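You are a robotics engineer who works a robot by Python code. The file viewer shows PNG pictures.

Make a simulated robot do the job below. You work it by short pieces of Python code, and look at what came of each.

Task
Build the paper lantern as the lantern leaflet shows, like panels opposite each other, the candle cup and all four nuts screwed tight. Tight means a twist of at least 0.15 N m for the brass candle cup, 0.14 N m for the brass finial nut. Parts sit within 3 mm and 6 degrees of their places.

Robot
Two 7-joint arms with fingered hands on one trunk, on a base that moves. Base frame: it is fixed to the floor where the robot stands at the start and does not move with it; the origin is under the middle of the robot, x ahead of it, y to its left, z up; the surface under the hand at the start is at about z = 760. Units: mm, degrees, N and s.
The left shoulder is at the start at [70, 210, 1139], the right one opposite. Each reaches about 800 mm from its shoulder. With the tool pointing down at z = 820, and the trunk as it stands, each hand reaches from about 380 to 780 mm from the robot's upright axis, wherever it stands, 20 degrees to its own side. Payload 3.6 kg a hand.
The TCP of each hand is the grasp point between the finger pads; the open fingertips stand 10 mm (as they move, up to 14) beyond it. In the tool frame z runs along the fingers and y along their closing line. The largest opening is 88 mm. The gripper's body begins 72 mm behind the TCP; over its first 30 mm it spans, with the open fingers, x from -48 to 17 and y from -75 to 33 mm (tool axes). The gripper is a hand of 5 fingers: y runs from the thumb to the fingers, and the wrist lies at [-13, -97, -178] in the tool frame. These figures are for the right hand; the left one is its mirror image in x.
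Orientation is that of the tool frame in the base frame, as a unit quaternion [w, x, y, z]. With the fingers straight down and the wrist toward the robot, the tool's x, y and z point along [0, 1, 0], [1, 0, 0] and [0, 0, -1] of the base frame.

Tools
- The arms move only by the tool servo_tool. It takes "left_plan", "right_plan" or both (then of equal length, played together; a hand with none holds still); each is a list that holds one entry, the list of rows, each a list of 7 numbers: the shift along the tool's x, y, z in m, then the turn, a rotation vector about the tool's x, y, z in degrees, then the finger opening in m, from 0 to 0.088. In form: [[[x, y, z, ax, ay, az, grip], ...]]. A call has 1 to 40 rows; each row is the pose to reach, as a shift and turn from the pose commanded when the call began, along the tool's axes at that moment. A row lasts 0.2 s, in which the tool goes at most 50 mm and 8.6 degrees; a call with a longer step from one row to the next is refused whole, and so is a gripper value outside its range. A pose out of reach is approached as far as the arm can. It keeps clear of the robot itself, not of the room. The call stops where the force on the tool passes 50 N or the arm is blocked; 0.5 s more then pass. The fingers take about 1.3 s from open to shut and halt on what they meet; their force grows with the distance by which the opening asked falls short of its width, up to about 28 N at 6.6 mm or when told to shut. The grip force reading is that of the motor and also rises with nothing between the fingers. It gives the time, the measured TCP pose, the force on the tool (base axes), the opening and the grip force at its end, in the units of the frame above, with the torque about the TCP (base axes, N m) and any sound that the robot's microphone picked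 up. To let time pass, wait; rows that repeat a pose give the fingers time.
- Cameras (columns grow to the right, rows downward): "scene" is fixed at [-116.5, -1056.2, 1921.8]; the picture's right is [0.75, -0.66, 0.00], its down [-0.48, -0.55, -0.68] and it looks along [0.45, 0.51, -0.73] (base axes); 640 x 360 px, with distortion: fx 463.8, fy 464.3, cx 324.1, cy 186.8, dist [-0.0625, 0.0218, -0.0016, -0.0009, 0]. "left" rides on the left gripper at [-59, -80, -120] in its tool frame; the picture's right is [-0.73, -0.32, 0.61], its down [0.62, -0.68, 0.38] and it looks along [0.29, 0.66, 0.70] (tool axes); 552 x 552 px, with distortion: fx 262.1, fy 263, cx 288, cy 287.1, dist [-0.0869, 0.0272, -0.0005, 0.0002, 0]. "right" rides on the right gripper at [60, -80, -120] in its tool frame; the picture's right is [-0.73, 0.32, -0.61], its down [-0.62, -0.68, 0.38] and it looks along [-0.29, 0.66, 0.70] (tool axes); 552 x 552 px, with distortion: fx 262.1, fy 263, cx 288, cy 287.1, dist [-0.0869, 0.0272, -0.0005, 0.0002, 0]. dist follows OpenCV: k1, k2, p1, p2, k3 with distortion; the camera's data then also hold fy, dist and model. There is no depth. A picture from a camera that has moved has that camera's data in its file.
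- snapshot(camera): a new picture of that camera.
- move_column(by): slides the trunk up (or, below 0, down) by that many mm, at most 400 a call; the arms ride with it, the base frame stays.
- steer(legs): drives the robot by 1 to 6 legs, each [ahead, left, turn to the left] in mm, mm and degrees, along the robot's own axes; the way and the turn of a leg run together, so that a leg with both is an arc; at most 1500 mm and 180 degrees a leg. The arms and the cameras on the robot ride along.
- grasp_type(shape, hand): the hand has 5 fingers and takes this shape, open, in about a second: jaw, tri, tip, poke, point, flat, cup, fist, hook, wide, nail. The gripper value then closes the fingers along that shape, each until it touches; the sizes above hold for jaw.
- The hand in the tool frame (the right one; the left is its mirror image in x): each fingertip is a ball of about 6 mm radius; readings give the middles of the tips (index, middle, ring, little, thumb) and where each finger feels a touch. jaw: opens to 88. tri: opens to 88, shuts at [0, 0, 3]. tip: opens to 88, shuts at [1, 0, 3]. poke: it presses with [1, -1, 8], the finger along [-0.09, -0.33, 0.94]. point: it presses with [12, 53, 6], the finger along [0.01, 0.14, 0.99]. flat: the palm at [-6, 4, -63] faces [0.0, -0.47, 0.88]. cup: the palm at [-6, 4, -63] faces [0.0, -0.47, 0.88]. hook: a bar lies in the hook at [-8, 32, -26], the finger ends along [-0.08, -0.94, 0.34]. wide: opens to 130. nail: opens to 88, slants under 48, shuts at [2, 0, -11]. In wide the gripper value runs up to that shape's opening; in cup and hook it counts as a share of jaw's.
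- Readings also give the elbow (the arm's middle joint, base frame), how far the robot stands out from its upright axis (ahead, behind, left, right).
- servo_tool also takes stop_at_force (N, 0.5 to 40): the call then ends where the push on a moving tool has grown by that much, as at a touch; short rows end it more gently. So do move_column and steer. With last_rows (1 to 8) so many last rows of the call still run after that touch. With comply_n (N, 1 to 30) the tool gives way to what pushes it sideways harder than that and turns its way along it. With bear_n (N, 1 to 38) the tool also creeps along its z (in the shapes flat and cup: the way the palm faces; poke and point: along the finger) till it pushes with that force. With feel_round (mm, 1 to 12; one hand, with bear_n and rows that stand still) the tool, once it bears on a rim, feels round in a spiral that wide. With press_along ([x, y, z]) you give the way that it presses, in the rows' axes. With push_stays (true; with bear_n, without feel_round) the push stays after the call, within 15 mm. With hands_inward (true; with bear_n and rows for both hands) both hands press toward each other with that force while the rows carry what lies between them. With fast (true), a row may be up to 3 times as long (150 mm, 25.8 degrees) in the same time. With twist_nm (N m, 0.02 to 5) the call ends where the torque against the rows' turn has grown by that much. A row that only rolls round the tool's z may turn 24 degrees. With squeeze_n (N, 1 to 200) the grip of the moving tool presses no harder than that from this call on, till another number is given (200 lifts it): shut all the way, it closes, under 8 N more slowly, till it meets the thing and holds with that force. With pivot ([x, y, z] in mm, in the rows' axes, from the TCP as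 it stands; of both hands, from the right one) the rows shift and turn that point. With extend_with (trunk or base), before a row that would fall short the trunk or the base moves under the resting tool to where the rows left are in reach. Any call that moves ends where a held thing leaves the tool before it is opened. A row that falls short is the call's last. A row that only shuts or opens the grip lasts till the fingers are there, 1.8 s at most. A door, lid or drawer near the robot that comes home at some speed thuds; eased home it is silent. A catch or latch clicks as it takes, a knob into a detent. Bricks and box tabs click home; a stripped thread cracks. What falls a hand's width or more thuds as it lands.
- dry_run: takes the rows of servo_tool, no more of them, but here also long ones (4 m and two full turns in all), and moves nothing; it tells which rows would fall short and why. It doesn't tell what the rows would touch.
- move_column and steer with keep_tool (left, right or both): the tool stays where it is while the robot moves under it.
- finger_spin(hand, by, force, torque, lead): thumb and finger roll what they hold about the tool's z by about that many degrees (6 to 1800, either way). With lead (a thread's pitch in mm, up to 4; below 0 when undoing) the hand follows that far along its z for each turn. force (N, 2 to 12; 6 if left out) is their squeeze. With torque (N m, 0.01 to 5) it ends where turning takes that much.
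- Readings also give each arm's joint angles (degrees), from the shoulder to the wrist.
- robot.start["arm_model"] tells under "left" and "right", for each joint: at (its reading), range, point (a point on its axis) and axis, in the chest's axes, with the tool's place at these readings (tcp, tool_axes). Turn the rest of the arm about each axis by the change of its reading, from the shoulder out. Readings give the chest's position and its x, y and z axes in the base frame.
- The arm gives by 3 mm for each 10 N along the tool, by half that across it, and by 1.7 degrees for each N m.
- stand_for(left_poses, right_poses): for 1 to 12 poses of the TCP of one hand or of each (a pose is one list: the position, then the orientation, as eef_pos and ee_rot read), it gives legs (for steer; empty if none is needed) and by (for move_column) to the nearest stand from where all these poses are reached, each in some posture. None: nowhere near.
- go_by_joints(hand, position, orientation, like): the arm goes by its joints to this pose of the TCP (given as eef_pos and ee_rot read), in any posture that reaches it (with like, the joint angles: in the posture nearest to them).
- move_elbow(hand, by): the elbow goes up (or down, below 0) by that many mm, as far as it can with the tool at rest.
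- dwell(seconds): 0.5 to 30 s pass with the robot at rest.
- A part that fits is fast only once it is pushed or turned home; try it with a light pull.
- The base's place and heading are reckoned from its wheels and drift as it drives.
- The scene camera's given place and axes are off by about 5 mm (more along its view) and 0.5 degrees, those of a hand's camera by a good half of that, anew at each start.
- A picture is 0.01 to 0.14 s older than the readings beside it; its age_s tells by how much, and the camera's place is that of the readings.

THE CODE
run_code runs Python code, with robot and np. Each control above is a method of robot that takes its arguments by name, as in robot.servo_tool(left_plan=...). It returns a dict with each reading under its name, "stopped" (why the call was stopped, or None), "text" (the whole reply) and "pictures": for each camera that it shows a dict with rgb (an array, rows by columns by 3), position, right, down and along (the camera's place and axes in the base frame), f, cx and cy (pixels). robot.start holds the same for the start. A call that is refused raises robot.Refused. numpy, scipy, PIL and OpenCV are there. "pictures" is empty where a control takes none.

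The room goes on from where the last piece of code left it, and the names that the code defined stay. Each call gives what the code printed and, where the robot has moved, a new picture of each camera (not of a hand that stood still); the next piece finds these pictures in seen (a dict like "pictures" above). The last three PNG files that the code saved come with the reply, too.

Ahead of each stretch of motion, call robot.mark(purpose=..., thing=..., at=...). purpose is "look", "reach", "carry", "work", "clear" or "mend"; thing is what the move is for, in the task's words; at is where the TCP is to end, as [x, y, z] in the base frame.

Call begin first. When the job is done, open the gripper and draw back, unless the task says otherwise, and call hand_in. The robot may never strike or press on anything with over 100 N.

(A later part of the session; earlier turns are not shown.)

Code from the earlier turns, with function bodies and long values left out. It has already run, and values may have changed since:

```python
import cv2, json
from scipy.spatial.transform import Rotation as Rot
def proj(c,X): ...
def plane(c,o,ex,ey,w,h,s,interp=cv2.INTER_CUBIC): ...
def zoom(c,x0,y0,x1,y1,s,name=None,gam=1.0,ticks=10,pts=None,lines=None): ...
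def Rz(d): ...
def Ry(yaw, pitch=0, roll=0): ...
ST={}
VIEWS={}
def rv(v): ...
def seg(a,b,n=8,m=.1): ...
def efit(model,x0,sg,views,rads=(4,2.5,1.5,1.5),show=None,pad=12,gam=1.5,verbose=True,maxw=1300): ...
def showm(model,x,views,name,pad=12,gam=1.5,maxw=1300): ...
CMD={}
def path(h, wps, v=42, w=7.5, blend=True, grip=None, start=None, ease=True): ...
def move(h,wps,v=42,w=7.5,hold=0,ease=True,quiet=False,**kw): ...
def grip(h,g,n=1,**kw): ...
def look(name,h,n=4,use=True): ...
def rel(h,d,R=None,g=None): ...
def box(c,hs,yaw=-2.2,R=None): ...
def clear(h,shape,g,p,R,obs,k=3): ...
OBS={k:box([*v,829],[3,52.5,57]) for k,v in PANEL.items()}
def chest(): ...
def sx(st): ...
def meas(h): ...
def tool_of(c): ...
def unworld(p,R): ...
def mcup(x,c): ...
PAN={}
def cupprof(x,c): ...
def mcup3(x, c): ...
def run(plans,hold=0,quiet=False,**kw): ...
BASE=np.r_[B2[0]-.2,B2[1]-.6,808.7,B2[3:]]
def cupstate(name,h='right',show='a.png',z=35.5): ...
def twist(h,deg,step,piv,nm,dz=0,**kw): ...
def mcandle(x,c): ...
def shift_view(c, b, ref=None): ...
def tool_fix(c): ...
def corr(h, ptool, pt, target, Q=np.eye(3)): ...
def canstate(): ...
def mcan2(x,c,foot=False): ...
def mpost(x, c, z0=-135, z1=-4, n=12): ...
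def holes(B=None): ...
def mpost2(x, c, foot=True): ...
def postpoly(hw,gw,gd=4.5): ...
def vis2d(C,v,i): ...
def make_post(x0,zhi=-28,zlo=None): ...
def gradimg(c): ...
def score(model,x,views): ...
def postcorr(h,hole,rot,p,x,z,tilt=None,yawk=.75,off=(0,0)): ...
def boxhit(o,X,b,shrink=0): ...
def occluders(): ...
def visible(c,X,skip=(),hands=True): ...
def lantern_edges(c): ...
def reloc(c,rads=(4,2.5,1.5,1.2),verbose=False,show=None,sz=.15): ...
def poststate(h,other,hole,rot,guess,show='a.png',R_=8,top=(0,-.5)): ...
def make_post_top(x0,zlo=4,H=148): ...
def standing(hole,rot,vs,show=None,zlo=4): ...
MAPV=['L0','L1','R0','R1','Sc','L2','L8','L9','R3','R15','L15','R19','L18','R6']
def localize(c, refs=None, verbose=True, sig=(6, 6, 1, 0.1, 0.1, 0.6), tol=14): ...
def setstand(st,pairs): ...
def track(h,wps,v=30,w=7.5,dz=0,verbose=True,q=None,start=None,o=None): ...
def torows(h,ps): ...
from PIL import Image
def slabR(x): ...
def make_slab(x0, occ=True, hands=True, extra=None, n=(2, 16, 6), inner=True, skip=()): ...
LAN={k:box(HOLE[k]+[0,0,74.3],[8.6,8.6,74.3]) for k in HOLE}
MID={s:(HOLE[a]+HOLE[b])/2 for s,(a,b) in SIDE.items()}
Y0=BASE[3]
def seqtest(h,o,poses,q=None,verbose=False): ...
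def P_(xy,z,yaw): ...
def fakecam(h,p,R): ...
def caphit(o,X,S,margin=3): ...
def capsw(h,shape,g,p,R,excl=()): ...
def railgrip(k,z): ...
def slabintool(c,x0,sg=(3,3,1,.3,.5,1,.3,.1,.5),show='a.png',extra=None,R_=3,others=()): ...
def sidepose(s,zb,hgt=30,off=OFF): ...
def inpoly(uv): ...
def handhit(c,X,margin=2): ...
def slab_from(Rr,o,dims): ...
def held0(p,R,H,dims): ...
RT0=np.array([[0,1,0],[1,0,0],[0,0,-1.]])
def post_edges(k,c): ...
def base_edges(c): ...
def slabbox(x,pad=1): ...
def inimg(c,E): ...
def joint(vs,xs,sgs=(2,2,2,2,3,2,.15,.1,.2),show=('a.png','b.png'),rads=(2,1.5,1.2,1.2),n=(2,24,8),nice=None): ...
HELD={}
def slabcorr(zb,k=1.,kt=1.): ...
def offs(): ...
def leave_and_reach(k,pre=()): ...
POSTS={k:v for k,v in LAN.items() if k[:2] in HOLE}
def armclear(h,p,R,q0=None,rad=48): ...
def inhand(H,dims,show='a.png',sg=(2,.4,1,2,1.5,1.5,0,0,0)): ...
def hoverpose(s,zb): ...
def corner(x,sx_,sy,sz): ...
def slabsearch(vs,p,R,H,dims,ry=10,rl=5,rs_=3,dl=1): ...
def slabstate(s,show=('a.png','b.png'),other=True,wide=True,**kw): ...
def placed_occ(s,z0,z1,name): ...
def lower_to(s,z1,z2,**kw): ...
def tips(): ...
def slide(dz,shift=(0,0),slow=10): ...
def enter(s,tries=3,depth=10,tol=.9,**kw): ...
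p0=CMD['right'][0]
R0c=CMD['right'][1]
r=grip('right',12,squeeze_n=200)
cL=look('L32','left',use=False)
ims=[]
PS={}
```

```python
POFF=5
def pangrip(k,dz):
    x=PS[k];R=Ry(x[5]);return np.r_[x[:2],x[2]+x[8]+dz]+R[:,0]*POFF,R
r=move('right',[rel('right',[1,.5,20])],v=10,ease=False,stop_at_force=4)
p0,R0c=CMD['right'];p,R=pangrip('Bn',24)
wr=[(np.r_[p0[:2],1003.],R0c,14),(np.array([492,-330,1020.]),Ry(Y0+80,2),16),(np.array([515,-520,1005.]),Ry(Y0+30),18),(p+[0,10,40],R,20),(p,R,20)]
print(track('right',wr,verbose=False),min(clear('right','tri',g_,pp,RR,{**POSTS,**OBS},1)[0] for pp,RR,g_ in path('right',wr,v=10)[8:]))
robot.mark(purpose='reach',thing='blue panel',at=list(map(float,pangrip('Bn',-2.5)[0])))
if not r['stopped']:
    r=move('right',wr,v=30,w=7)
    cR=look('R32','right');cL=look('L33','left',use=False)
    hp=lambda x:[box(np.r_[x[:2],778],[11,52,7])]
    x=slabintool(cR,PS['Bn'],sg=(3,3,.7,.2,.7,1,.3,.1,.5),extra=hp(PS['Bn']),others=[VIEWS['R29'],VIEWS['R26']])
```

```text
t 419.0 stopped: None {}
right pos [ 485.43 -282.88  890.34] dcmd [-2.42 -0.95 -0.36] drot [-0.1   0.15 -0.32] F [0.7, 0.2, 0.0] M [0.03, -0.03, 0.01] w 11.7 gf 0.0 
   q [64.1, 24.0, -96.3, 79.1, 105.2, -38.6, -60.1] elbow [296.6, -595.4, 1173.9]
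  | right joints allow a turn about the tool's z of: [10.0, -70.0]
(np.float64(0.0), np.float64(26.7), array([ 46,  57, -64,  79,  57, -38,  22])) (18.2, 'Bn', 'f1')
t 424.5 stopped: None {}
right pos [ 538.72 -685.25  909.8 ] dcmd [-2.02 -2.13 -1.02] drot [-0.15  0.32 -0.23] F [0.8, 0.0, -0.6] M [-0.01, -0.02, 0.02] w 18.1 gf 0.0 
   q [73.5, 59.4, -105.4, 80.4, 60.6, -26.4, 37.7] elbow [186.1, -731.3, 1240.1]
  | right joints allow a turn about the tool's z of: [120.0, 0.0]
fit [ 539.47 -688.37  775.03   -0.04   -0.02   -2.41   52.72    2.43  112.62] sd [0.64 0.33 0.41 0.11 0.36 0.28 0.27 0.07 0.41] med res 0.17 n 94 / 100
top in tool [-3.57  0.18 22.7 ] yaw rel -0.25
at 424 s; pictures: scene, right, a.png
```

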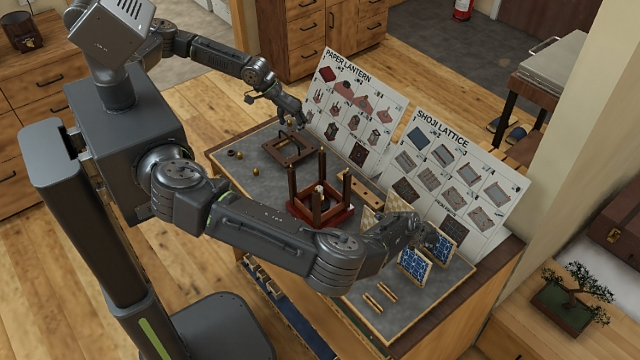

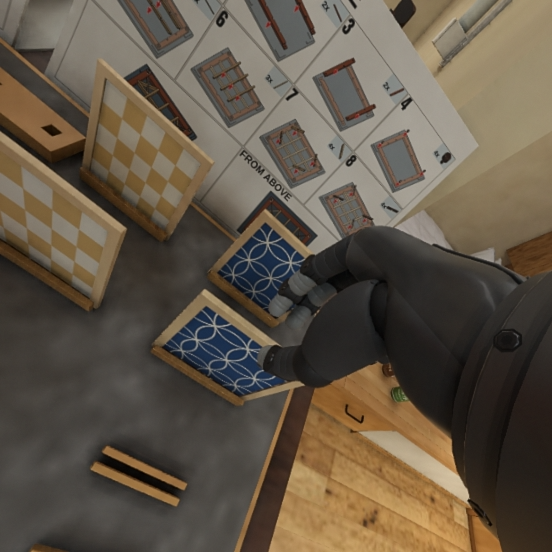

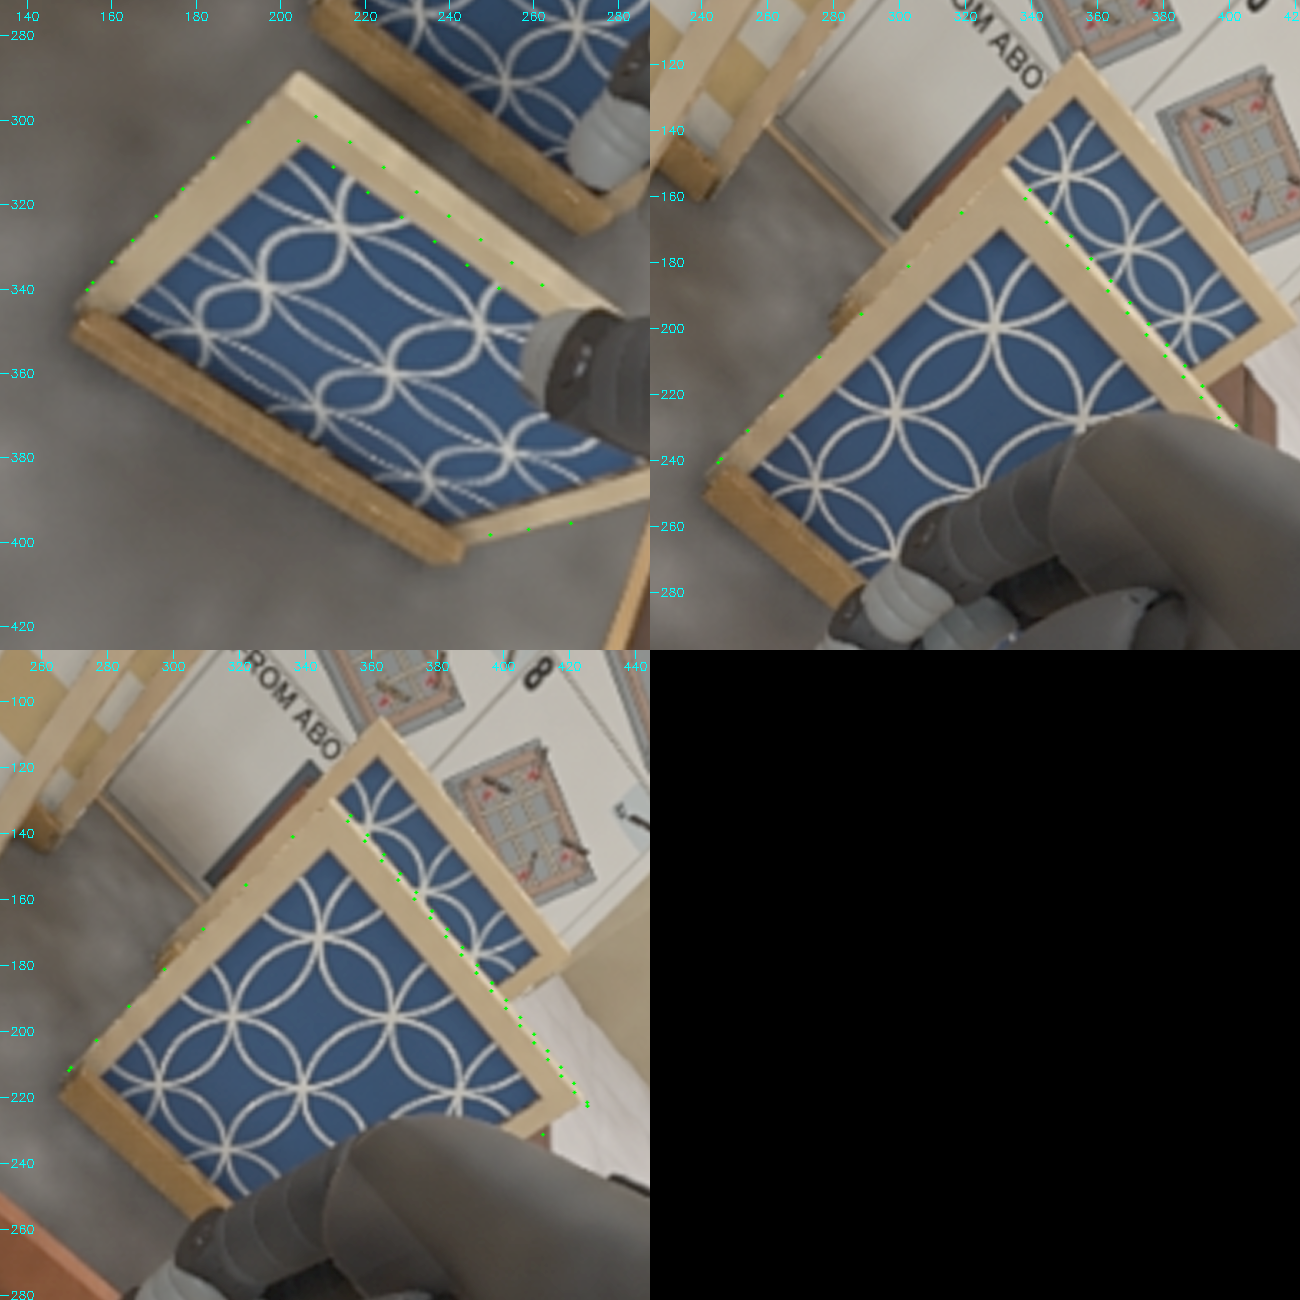

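```python
_make_slab0=make_slab
WIN=[7.0,8.0]
def make_slab(x0,occ=True,hands=True,extra=None,n=(2,16,6),inner=True,skip=()):
    if x0[8]<60: return _make_slab0(x0,occ,hands,extra,n,inner,skip)
    m0=_make_slab0(x0,occ,hands,extra,(n[0],n[1],18),inner,skip);cache={}
    def win(x,v):
        Rr=slabR(x);o=x[:3];s=np.sign(v[0]);wt,ws=(x[9],x[10]) if len(x)==11 else WIN;P=lambda y,z:o+Rr@[s*x[7],y,z];E=[]
        if abs(v[0])>.25*np.linalg.norm(v):
            if v[2]>x0[8]-7: E.append(seg(P(-x[6]+ws,x[8]-wt),P(x[6]-ws,x[8]-wt),16,.04))
            for t in(-1,1):
                if t*v[1]>x0[6]-8-5: E.append(seg(P(t*(x[6]-ws),8),P(t*(x[6]-ws),x[8]-wt),14,.04))
        return np.vstack(E) if E else np.zeros((0,6))
    def m(x,c):
        k=id(c)
        if k not in cache:
            v=slabR(x0).T@(c['position']-x0[:3]);E0=win(x0,v);ms=np.ones(len(E0),bool)
            if len(E0):
                if occ: ms&=visible(c,E0[:,:3],skip,hands)
                for b in (extra or []): ms&=~boxhit(c['position'],E0[:,:3],b)
                uv=proj(c,E0[:,:3]);ms&=(uv>3).all(1)&(uv<548).all(1)
            cache[k]=(v,ms)
        v,ms=cache[k];return np.vstack([m0(x,c),win(x,v)[ms]])
    return m
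x0=np.r_[PS['Bn'],7,8];x0[0]+=.7
m=make_slab(x0,extra=hp(x0));x=efit(m,x0,(3,3,.7,.2,.7,1,.3,.1,.5,1,1),[cR,VIEWS['R29'],VIEWS['R26']],rads=(2,1.5,1.2),show='a.png')
WIN=list(x[9:]);PS['Bn']=x[:9]
x=slabintool(cR,PS['Bn'],sg=(3,3,.5,.2,.5,1,.1,.05,.3),extra=hp(PS['Bn']),show='b.png',R_=1)
```

```text
fit [ 538.99 -688.05  775.01   -0.16    0.35   -2.56   52.23    2.35  112.58    7.31    7.78] sd [0.57 0.24 0.41 0.08 0.32 0.25 0.21 0.07 0.41 0.08 0.11] med res 0.22 n 211 / 217
fit [ 538.21 -688.21  774.76   -0.3     0.85   -2.55   52.22    2.29  112.5 ] sd [0.49 0.19 0.47 0.11 0.31 0.25 0.1  0.04 0.29] med res 0.15 n 62 / 65
top in tool [-2.89  0.61 23.11] yaw rel -0.11
at 424 s; pictures: a.png, b.png
```

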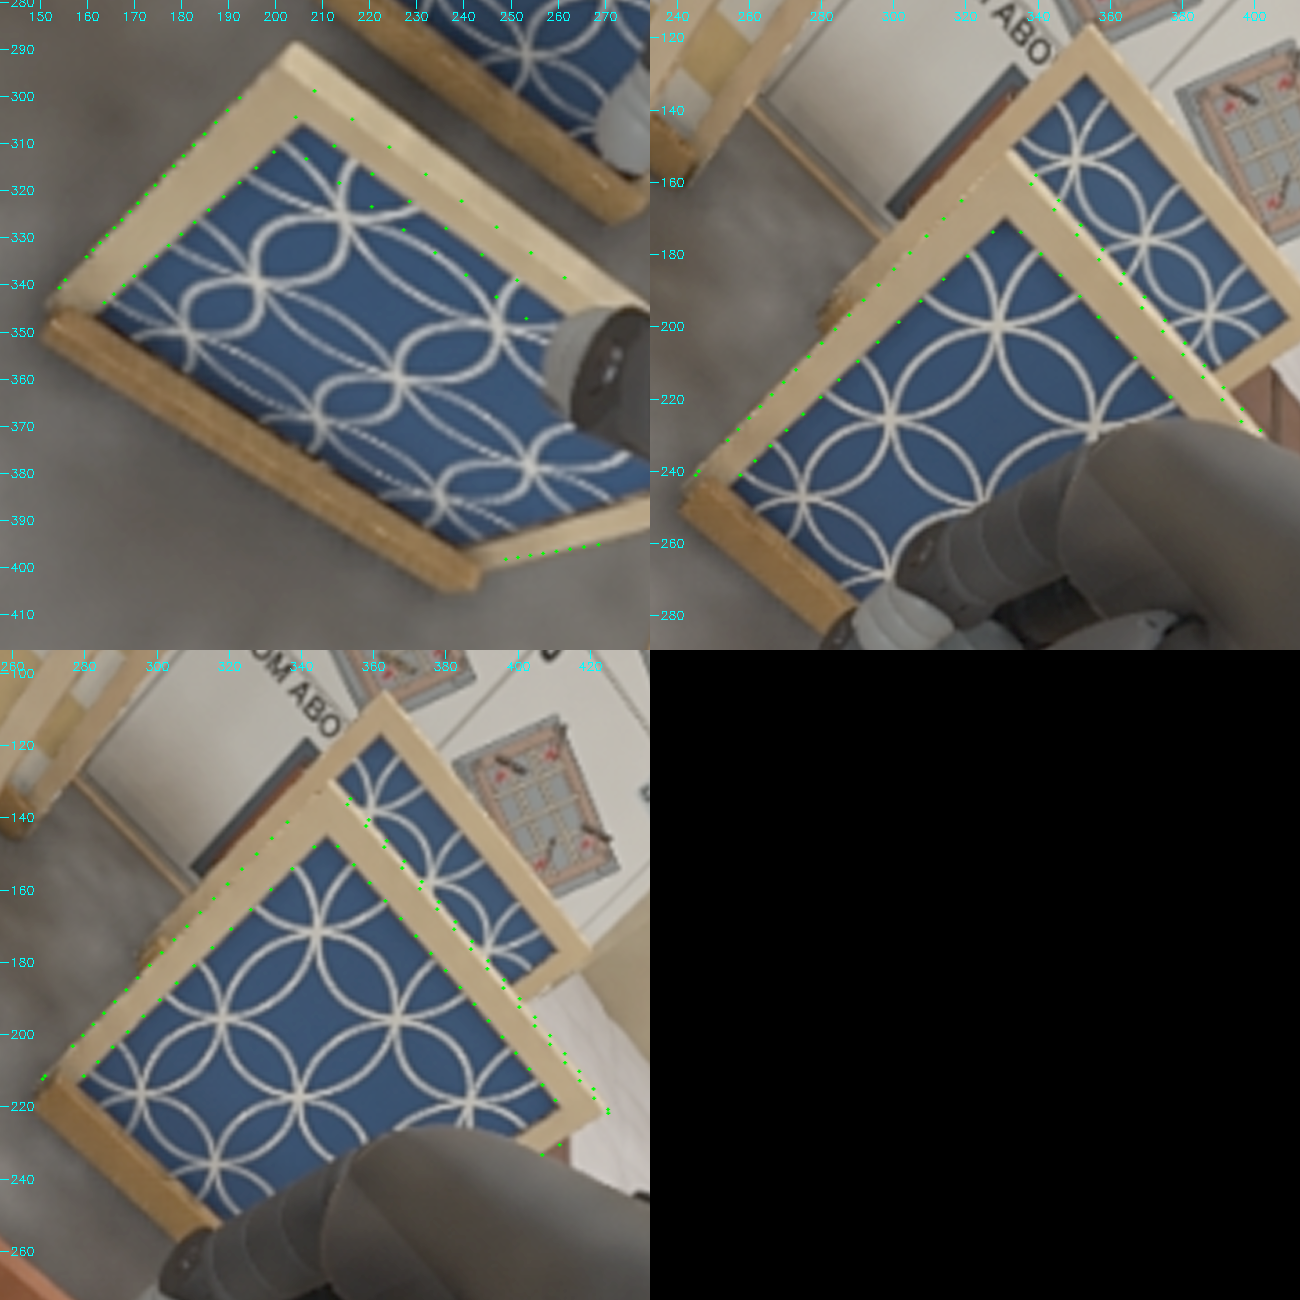

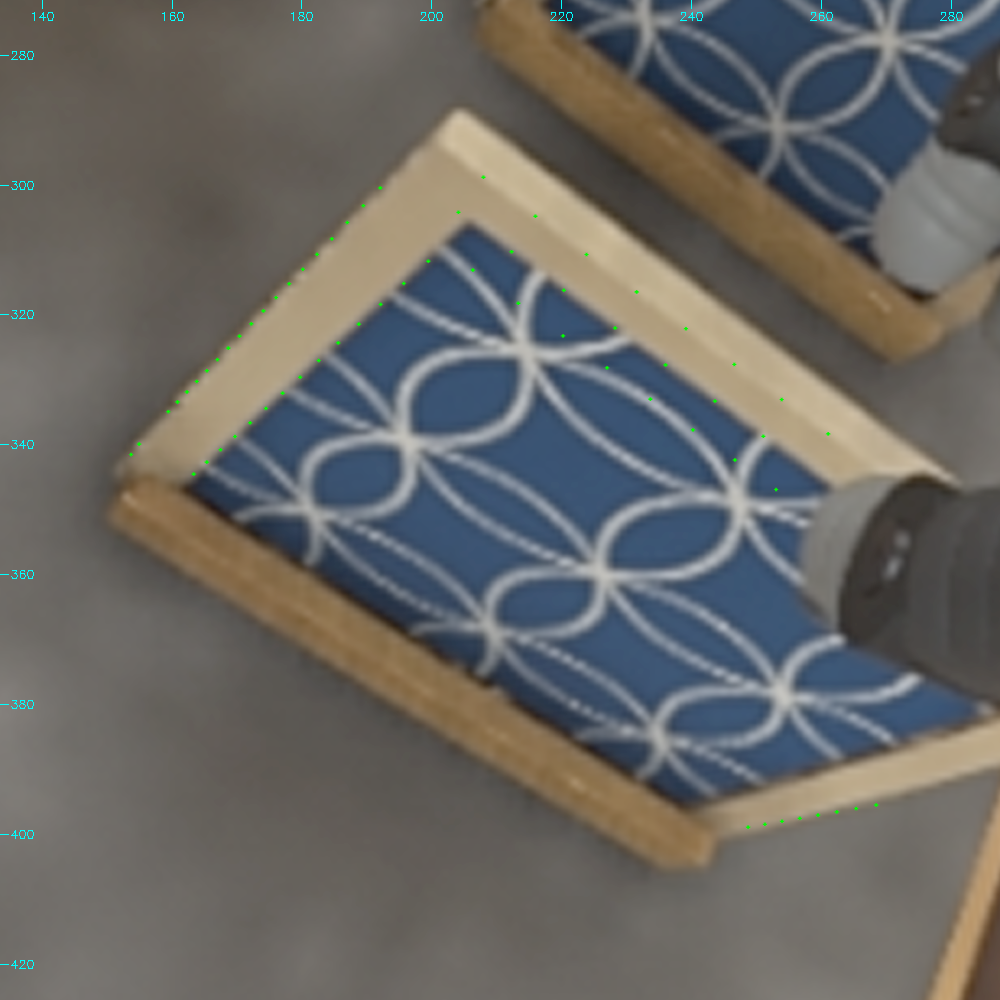

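```python
def panintool(c,x0,others=(),show='a.png',L=4,R_=2):
    m=make_slab(x0,extra=hp(x0));C=[]
    for l in np.arange(-L,L+.1,.5):
        for dx in np.arange(-R_,R_+.1,1):
            for dy in np.arange(-R_,R_+.1,1):
                x=x0.copy();x[:2]+=dx,dy;x[4]+=l;C.append((score(m,x,[c]),x))
    C.sort(key=lambda a:-a[0]);F=[efit(m,x,(1.5,2,.5,.2,2,1,.1,.05,.3),[c]+list(others),rads=(2,1.2,1.2),verbose=False) for s,x in C[:12:3]]
    x=max(F,key=lambda x:score(m,x,[c]))
    if show: showm(m,x,[c]+list(others),show,15)
    p,R=tool_of(c);tp=x[:3]+slabR(x)[:,2]*x[8]
    print(x,'top in tool',R.T@(tp-p),'yaw rel %.2f'%np.degrees(np.arctan2(*(R.T@slabR(x)[:,1])[[1,0]])));return x,R.T@(tp-p)
x0=np.r_[540.5,-688.1,774.8,0,0,-2.3,52.5,2.4,112.5];WIN=[7.5,7.8]
x,tp=panintool(cR,x0,[VIEWS['R29'],VIEWS['R26'],VIEWS['L14']])
```

```text
[ 538.3  -688.73  773.89    0.05    3.43   -2.77   52.63    2.44  112.14] top in tool [-3.84  5.8  24.5 ] yaw rel 0.11
at 424 s; pictures: a.png
```

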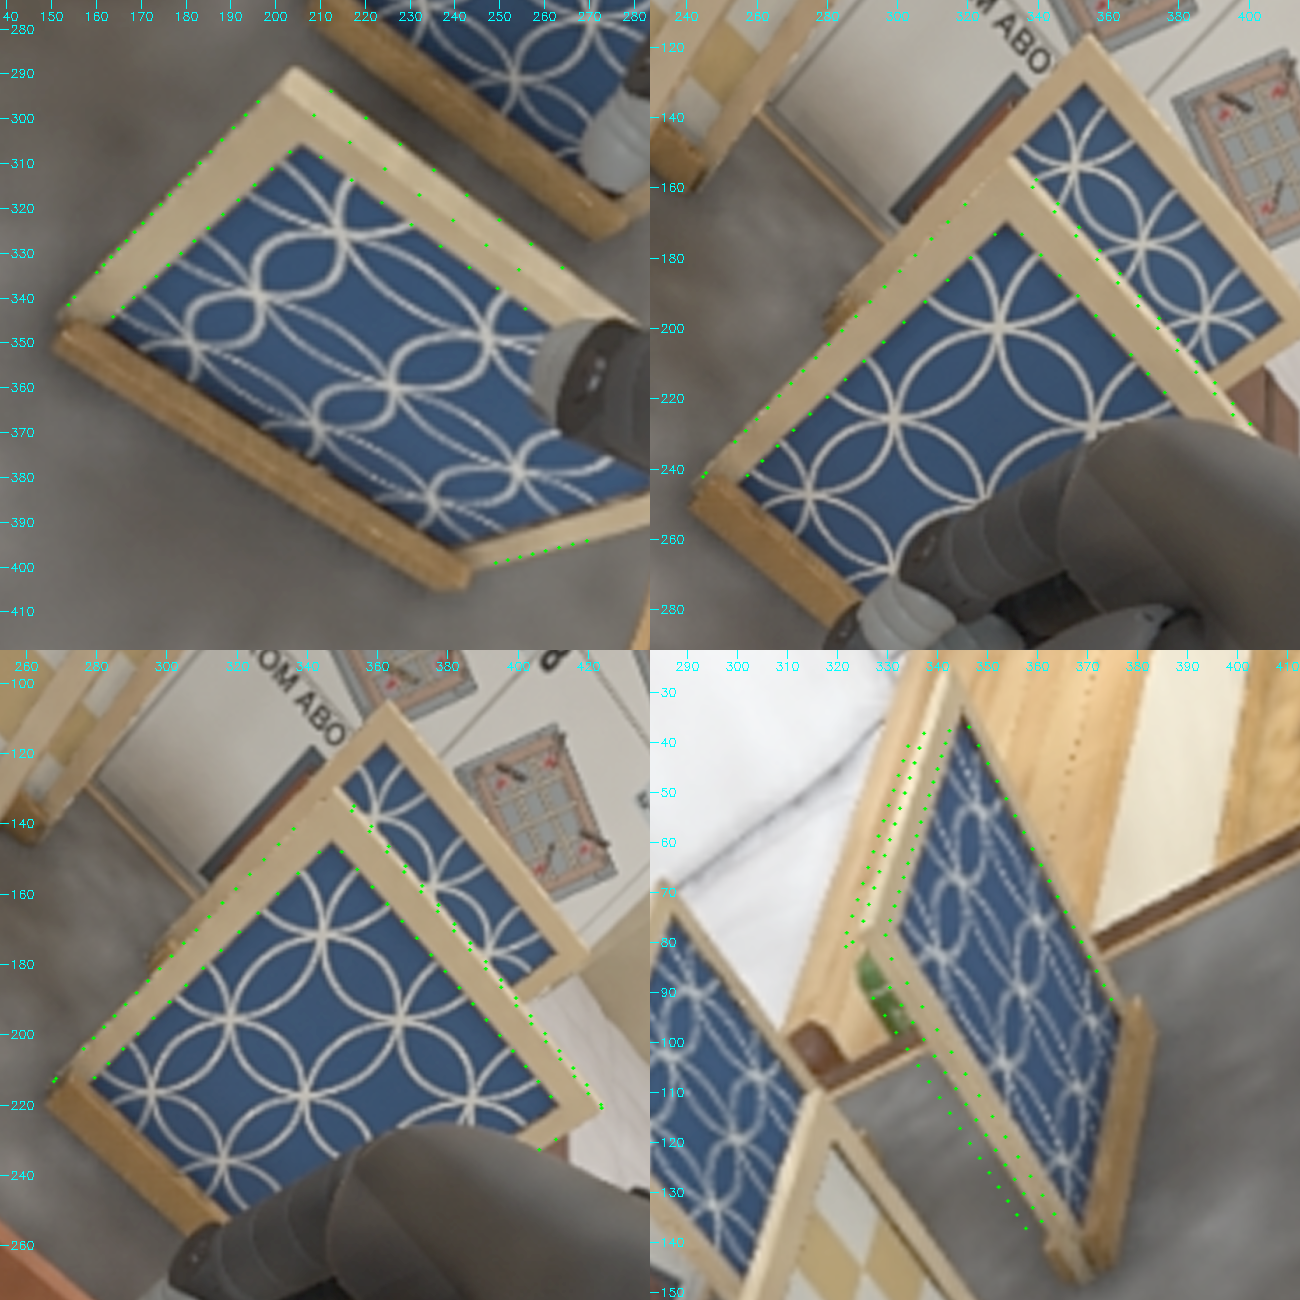

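```python
cl_=reloc(VIEWS['L33'])
m=make_slab(x,extra=hp(x)+[OBS['Yn']],hands=False,occ=False)
x2=efit(m,x,(3,2,.5,.2,2,1,.1,.05,.3),[cR,cl_,VIEWS['R29'],VIEWS['L22']],rads=(3,2,1.2,1.2),show='a.png')
p,R=tool_of(cR);print(R.T@(x2[:3]+slabR(x2)[:,2]*x2[8]-p))
```

```text
fit [ 534.78 -687.77  773.91    0.48    5.51   -1.33   52.64    2.44  112.14] sd [0.22 0.14 0.25 0.09 0.15 0.11 0.08 0.04 0.24] med res 0.35 n 324 / 418
[-3.71  6.33 24.8 ]
at 424 s; pictures: a.png
```

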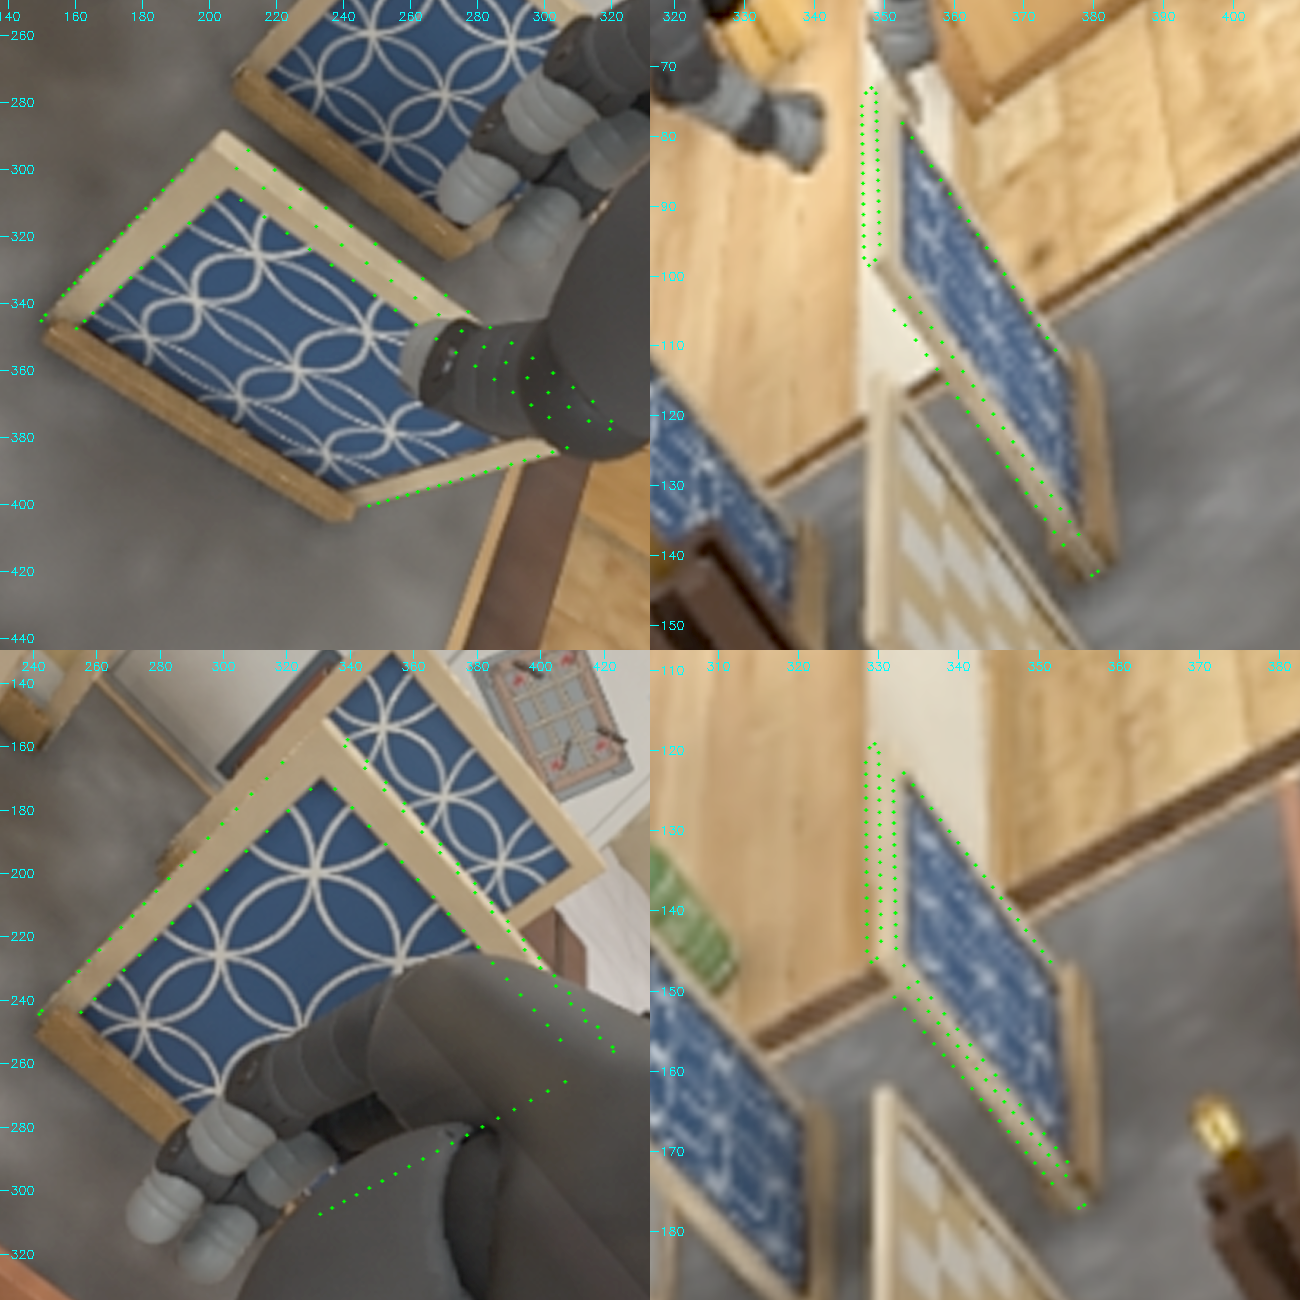

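```python
p,R=meas('right');T=np.array(ST['right_fingertips']);pts=[p+R@t for t in T[[0,1,4]]]+[p]
ln=[proj(cl_,np.array([[xx,-636+0,886],[xx-4.2,-741,886]])) for xx in(543,)]
zoom(cl_,315,45,385,125,14,'a.png',1.0,10,pts=proj(cl_,np.array(pts)),lines=ln)
print(cl_['fix'][1],cl_['position'],VIEWS['L33']['position'])
a=localize(cR,refs=MAPV+['L14','L17','R22','R24','R25','L22','R26','R29'],tol=10)
```

```text
[ 3.18  5.88 -0.14] [ 447.38 -106.05 1097.12] [ 444.75 -109.74 1097.26]
R32 191 shift [-0.5   0.24  0.06 -0.07  0.06  0.04] sd [0.23 0.27 0.48 0.02 0.08 0.04] med 0.18
at 424 s; pictures: a.png
```

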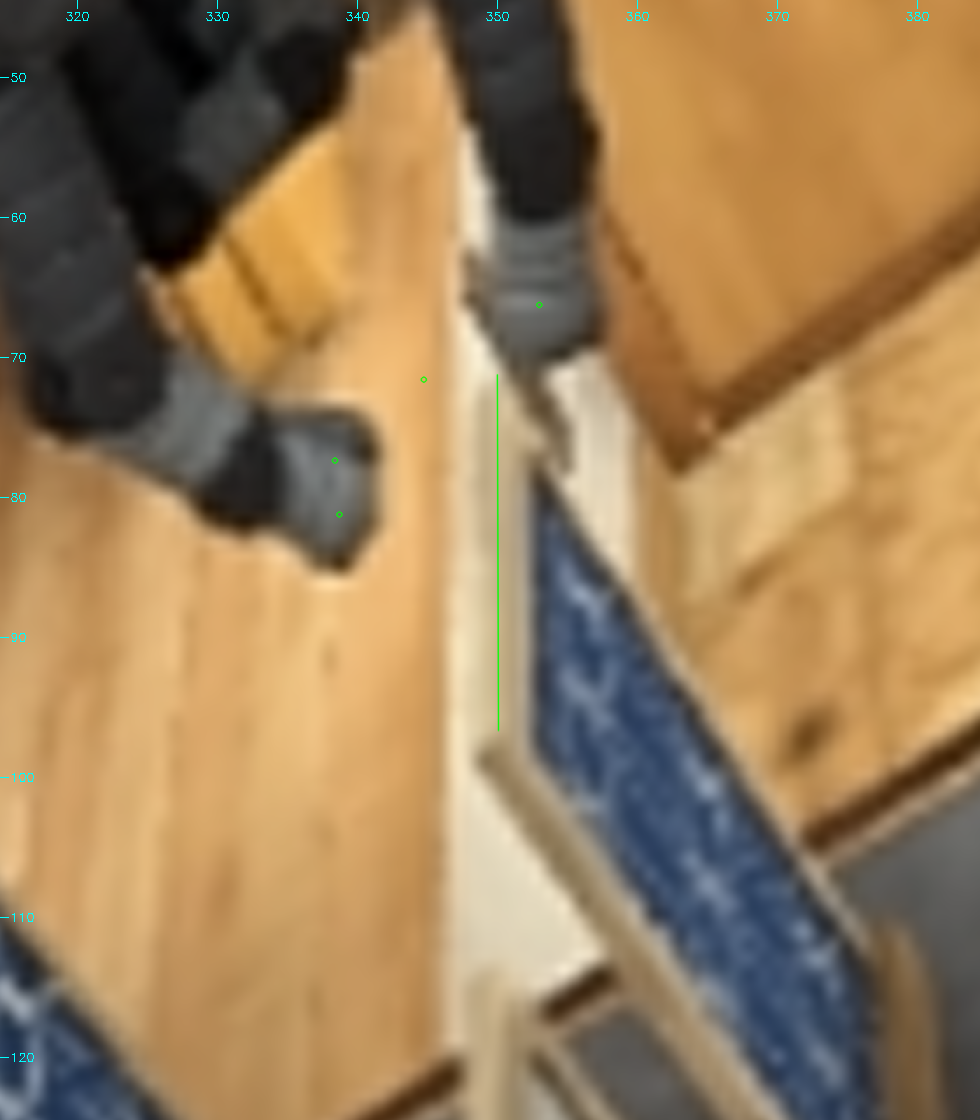

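```python
PS['Bn']=x
r=move('right',[rel('right',[3.2,.3,-12],g=20),rel('right',[3.2,.3,-26],g=20)],v=8,stop_at_force=3)
cR=look('tmpr','right',use=False);x,tp=panintool(cR,PS['Bn'],L=1.5,R_=1)
cl_=reloc(look('tmpl','left',use=False));p,R=meas('right');T=np.array(ST['right_fingertips']);pts=[p+R@t for t in T[[0,1,4]]]+[p]
zoom(cl_,315,55,385,125,14,'b.png',1.0,10,pts=proj(cl_,np.array(pts)))
```

```text
t 426.4 stopped: None {}
right pos [ 542.92 -684.54  884.7 ] dcmd [-1.02 -1.72 -0.12] drot [-0.15  0.32 -0.23] F [-0.2, 0.0, 0.1] M [0.01, -0.05, 0.03] w 18.1 gf 0.1 
   q [70.2, 56.2, -105.1, 75.4, 60.1, -23.4, 37.9] elbow [197.1, -724.0, 1226.3]
  | right joints allow a turn about the tool's z of: [120.0, 0.0]
[ 537.12 -689.16  773.96    0.15    4.18   -2.45   52.66    2.42  112.18] top in tool [-5.59  1.48 -1.13] yaw rel -0.24
at 426 s; pictures: scene, right, a.png, b.png
```

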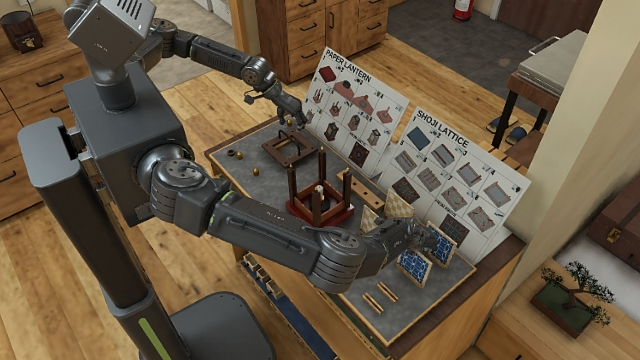

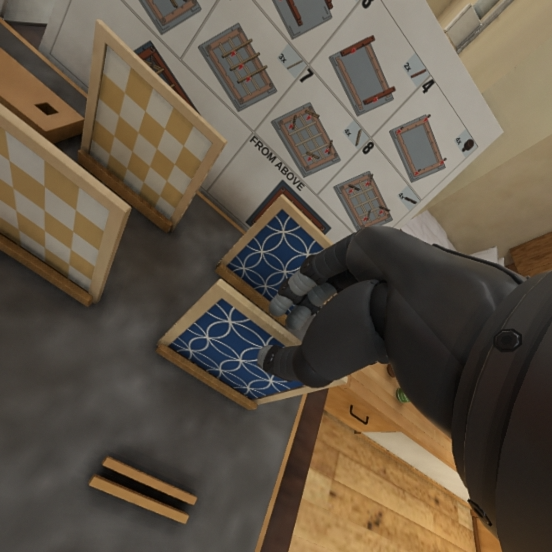

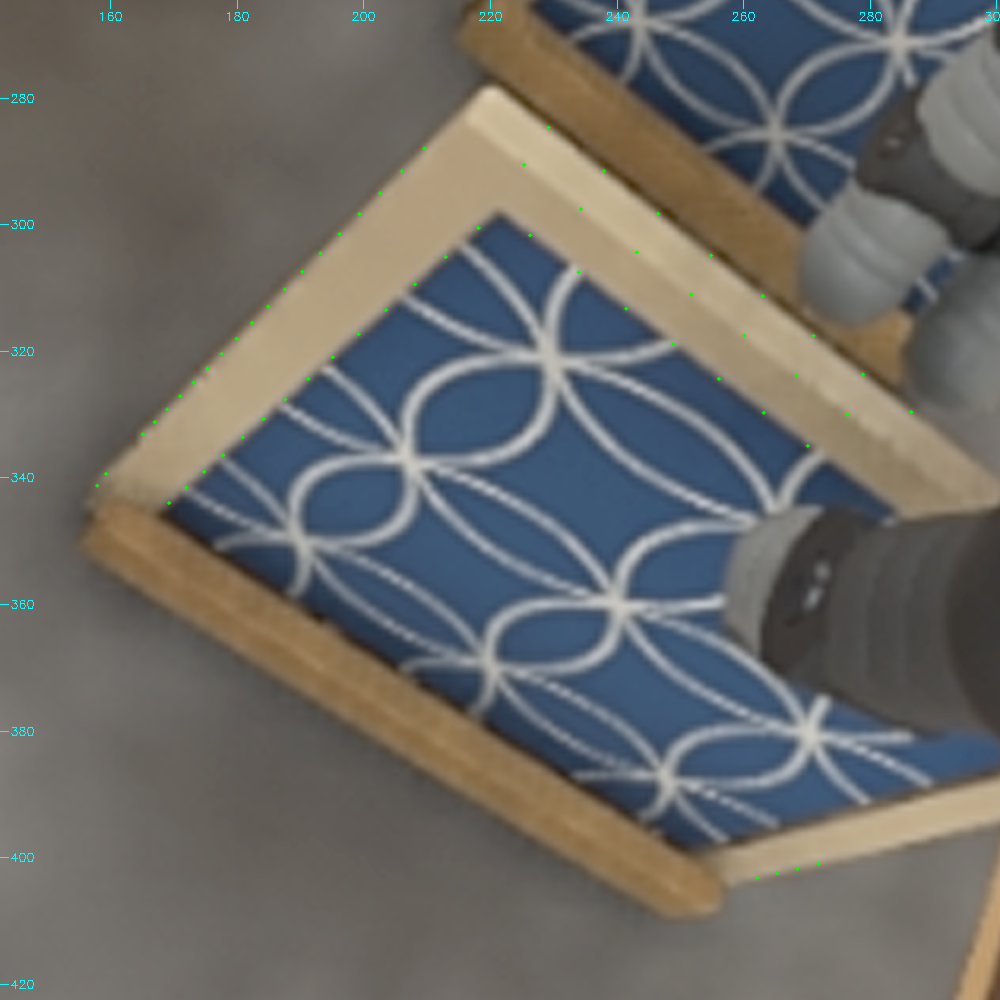

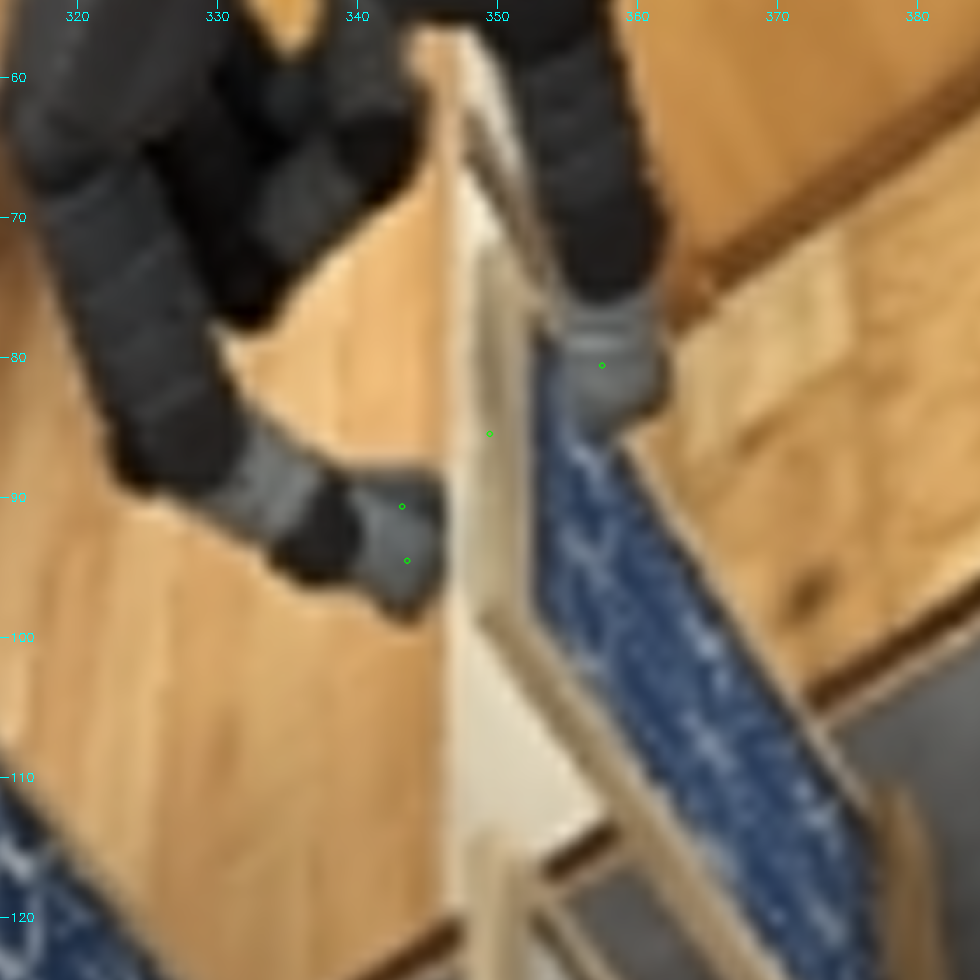

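```python
r=run({'right':[rel('right',[.3,0,-1.8],g=14),rel('right',[.3,0,-1.8],g=0)]},squeeze_n=8);print(ST['right_fingertips'])
r=grip('right',0) if ST['right_width']>4 else r
robot.mark(purpose='carry',thing='blue panel',at=list(map(float,MID['right']+[-5,0,143])))
r=move('right',[rel('right',[0,0,20])],v=5,stop_at_force=4,ease=False);print(ST['right_fingertips'])
cR=look('tmpr','right',use=False);zoom(cR,130,240,400,440,4.5,'a.png',1.5,20)
```

```text
t 428.4 stopped: None {}
right pos [ 542.21 -682.84  882.7 ] dcmd [-2.02 -0.02 -0.32] drot [-0.15  0.32 -0.23] F [-0.2, 0.1, -0.2] M [-0.04, -0.01, 0.01] w 0.0 gf 7.8 
   q [69.9, 56.0, -105.0, 75.3, 59.8, -23.2, 38.1] elbow [195.3, -722.6, 1225.6]
  | right_touch: [[7.6, 0.0, 3.3], [-7.9, 1.0, 3.0], -, -, [0.1, -3.5, 3.1]]
  | right joints allow a turn about the tool's z of: [120.0, 0.0]
[[6.0, 3.9, 3.8], [-7.8, 5.6, 2.8], [-20.7, -5.8, -52.3], [-30.5, -6.7, -55.7], [-0.8, -8.9, 2.9]]
t 429.7 stopped: None {}
right pos [ 543.21 -683.24  903.  ] dcmd [-1.02 -0.42 -0.02] drot [-0.15  0.32 -0.23] F [0.1, -0.4, -0.1] M [-0.02, 0.02, 0.0] w 0.0 gf 7.9 
   q [72.1, 57.4, -105.1, 77.8, 60.4, -25.3, 37.8] elbow [194.0, -724.1, 1235.1]
  | right_touch: [[8.1, -0.2, 4.4], [-8.0, 0.9, 3.2], -, -, [0.2, -3.6, 3.3]]
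  | right joints allow a turn about the tool's z of: [120.0, 0.0]
[[8.0, 4.2, 3.6], [-7.8, 5.6, 2.8], [-21.2, -4.6, -53.4], [-31.2, -5.9, -58.8], [-0.8, -8.9, 2.9]]
at 430 s; pictures: scene, right, a.png
```

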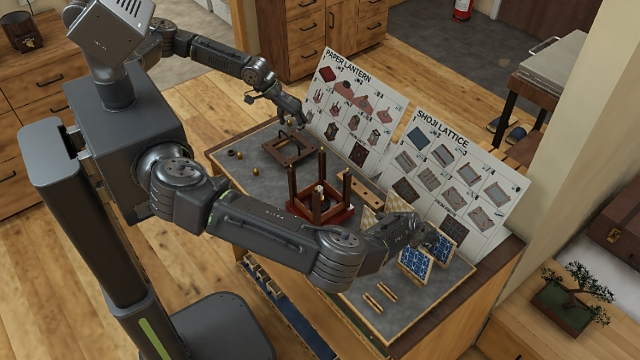

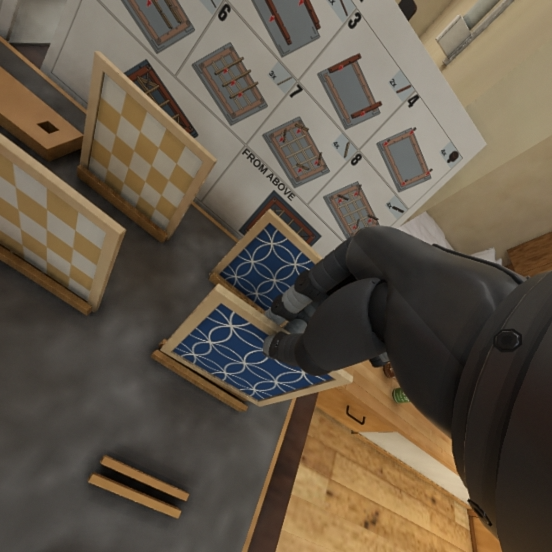

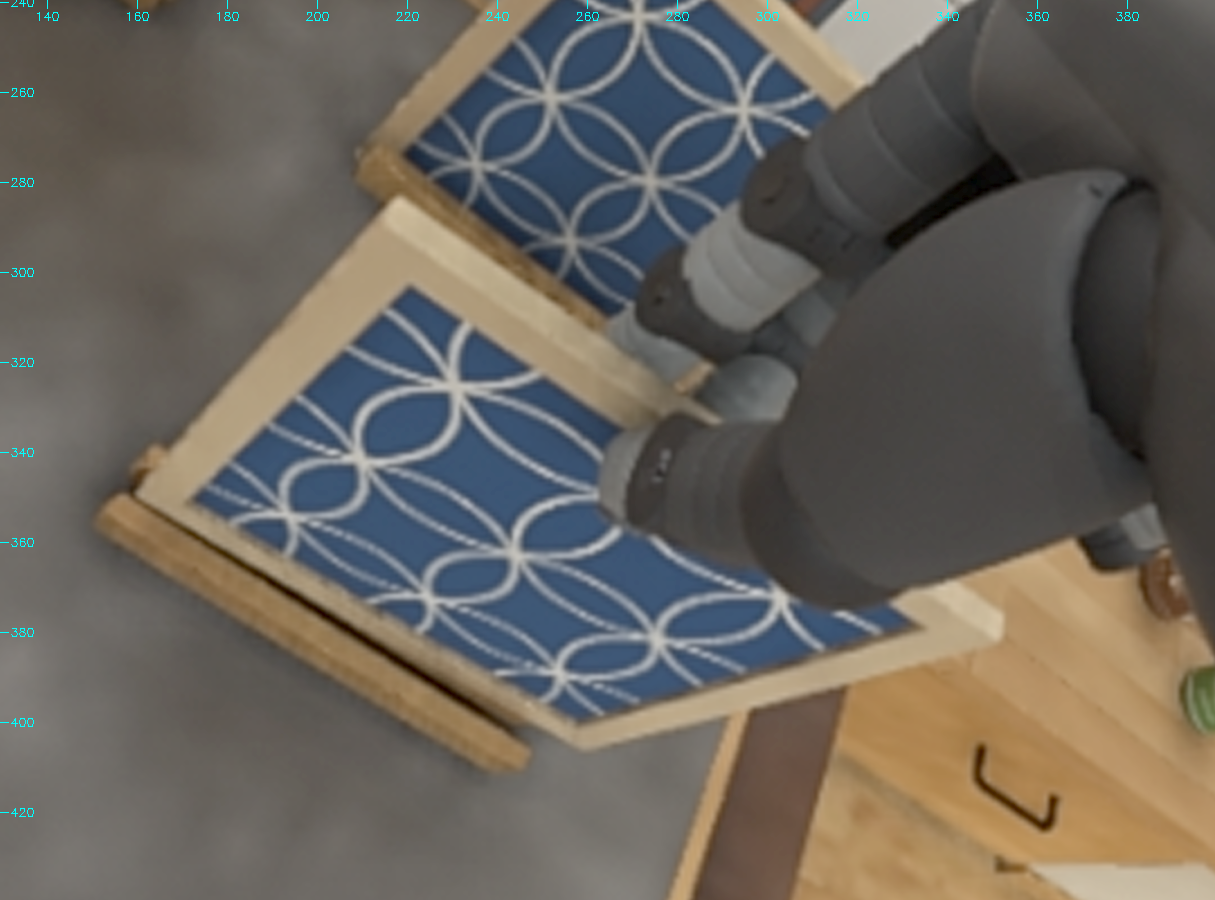

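```python
HELD['dims']=[52.65,2.42,112.2]
p,R=tool_of(cR)
xs=slabsearch([cR],p,R,(np.array([-5.8,-5,109.]),rv([2.5,0,-2])@RT0),HELD['dims'],ry=6,rl=4,rs_=1.5,dl=.5)
showm(make_slab(xs),xs,[cR],'a.png');HELD['H']=(R.T@(xs[:3]-p),R.T@slabR(xs));print(HELD['H'][0],Rot.from_matrix(HELD['H'][1]@RT0.T).as_rotvec(degrees=True))
```

```text
[-10.25  -7.66 109.03] [ 4.01 -1.89 -2.52]
at 430 s; pictures: a.png
```

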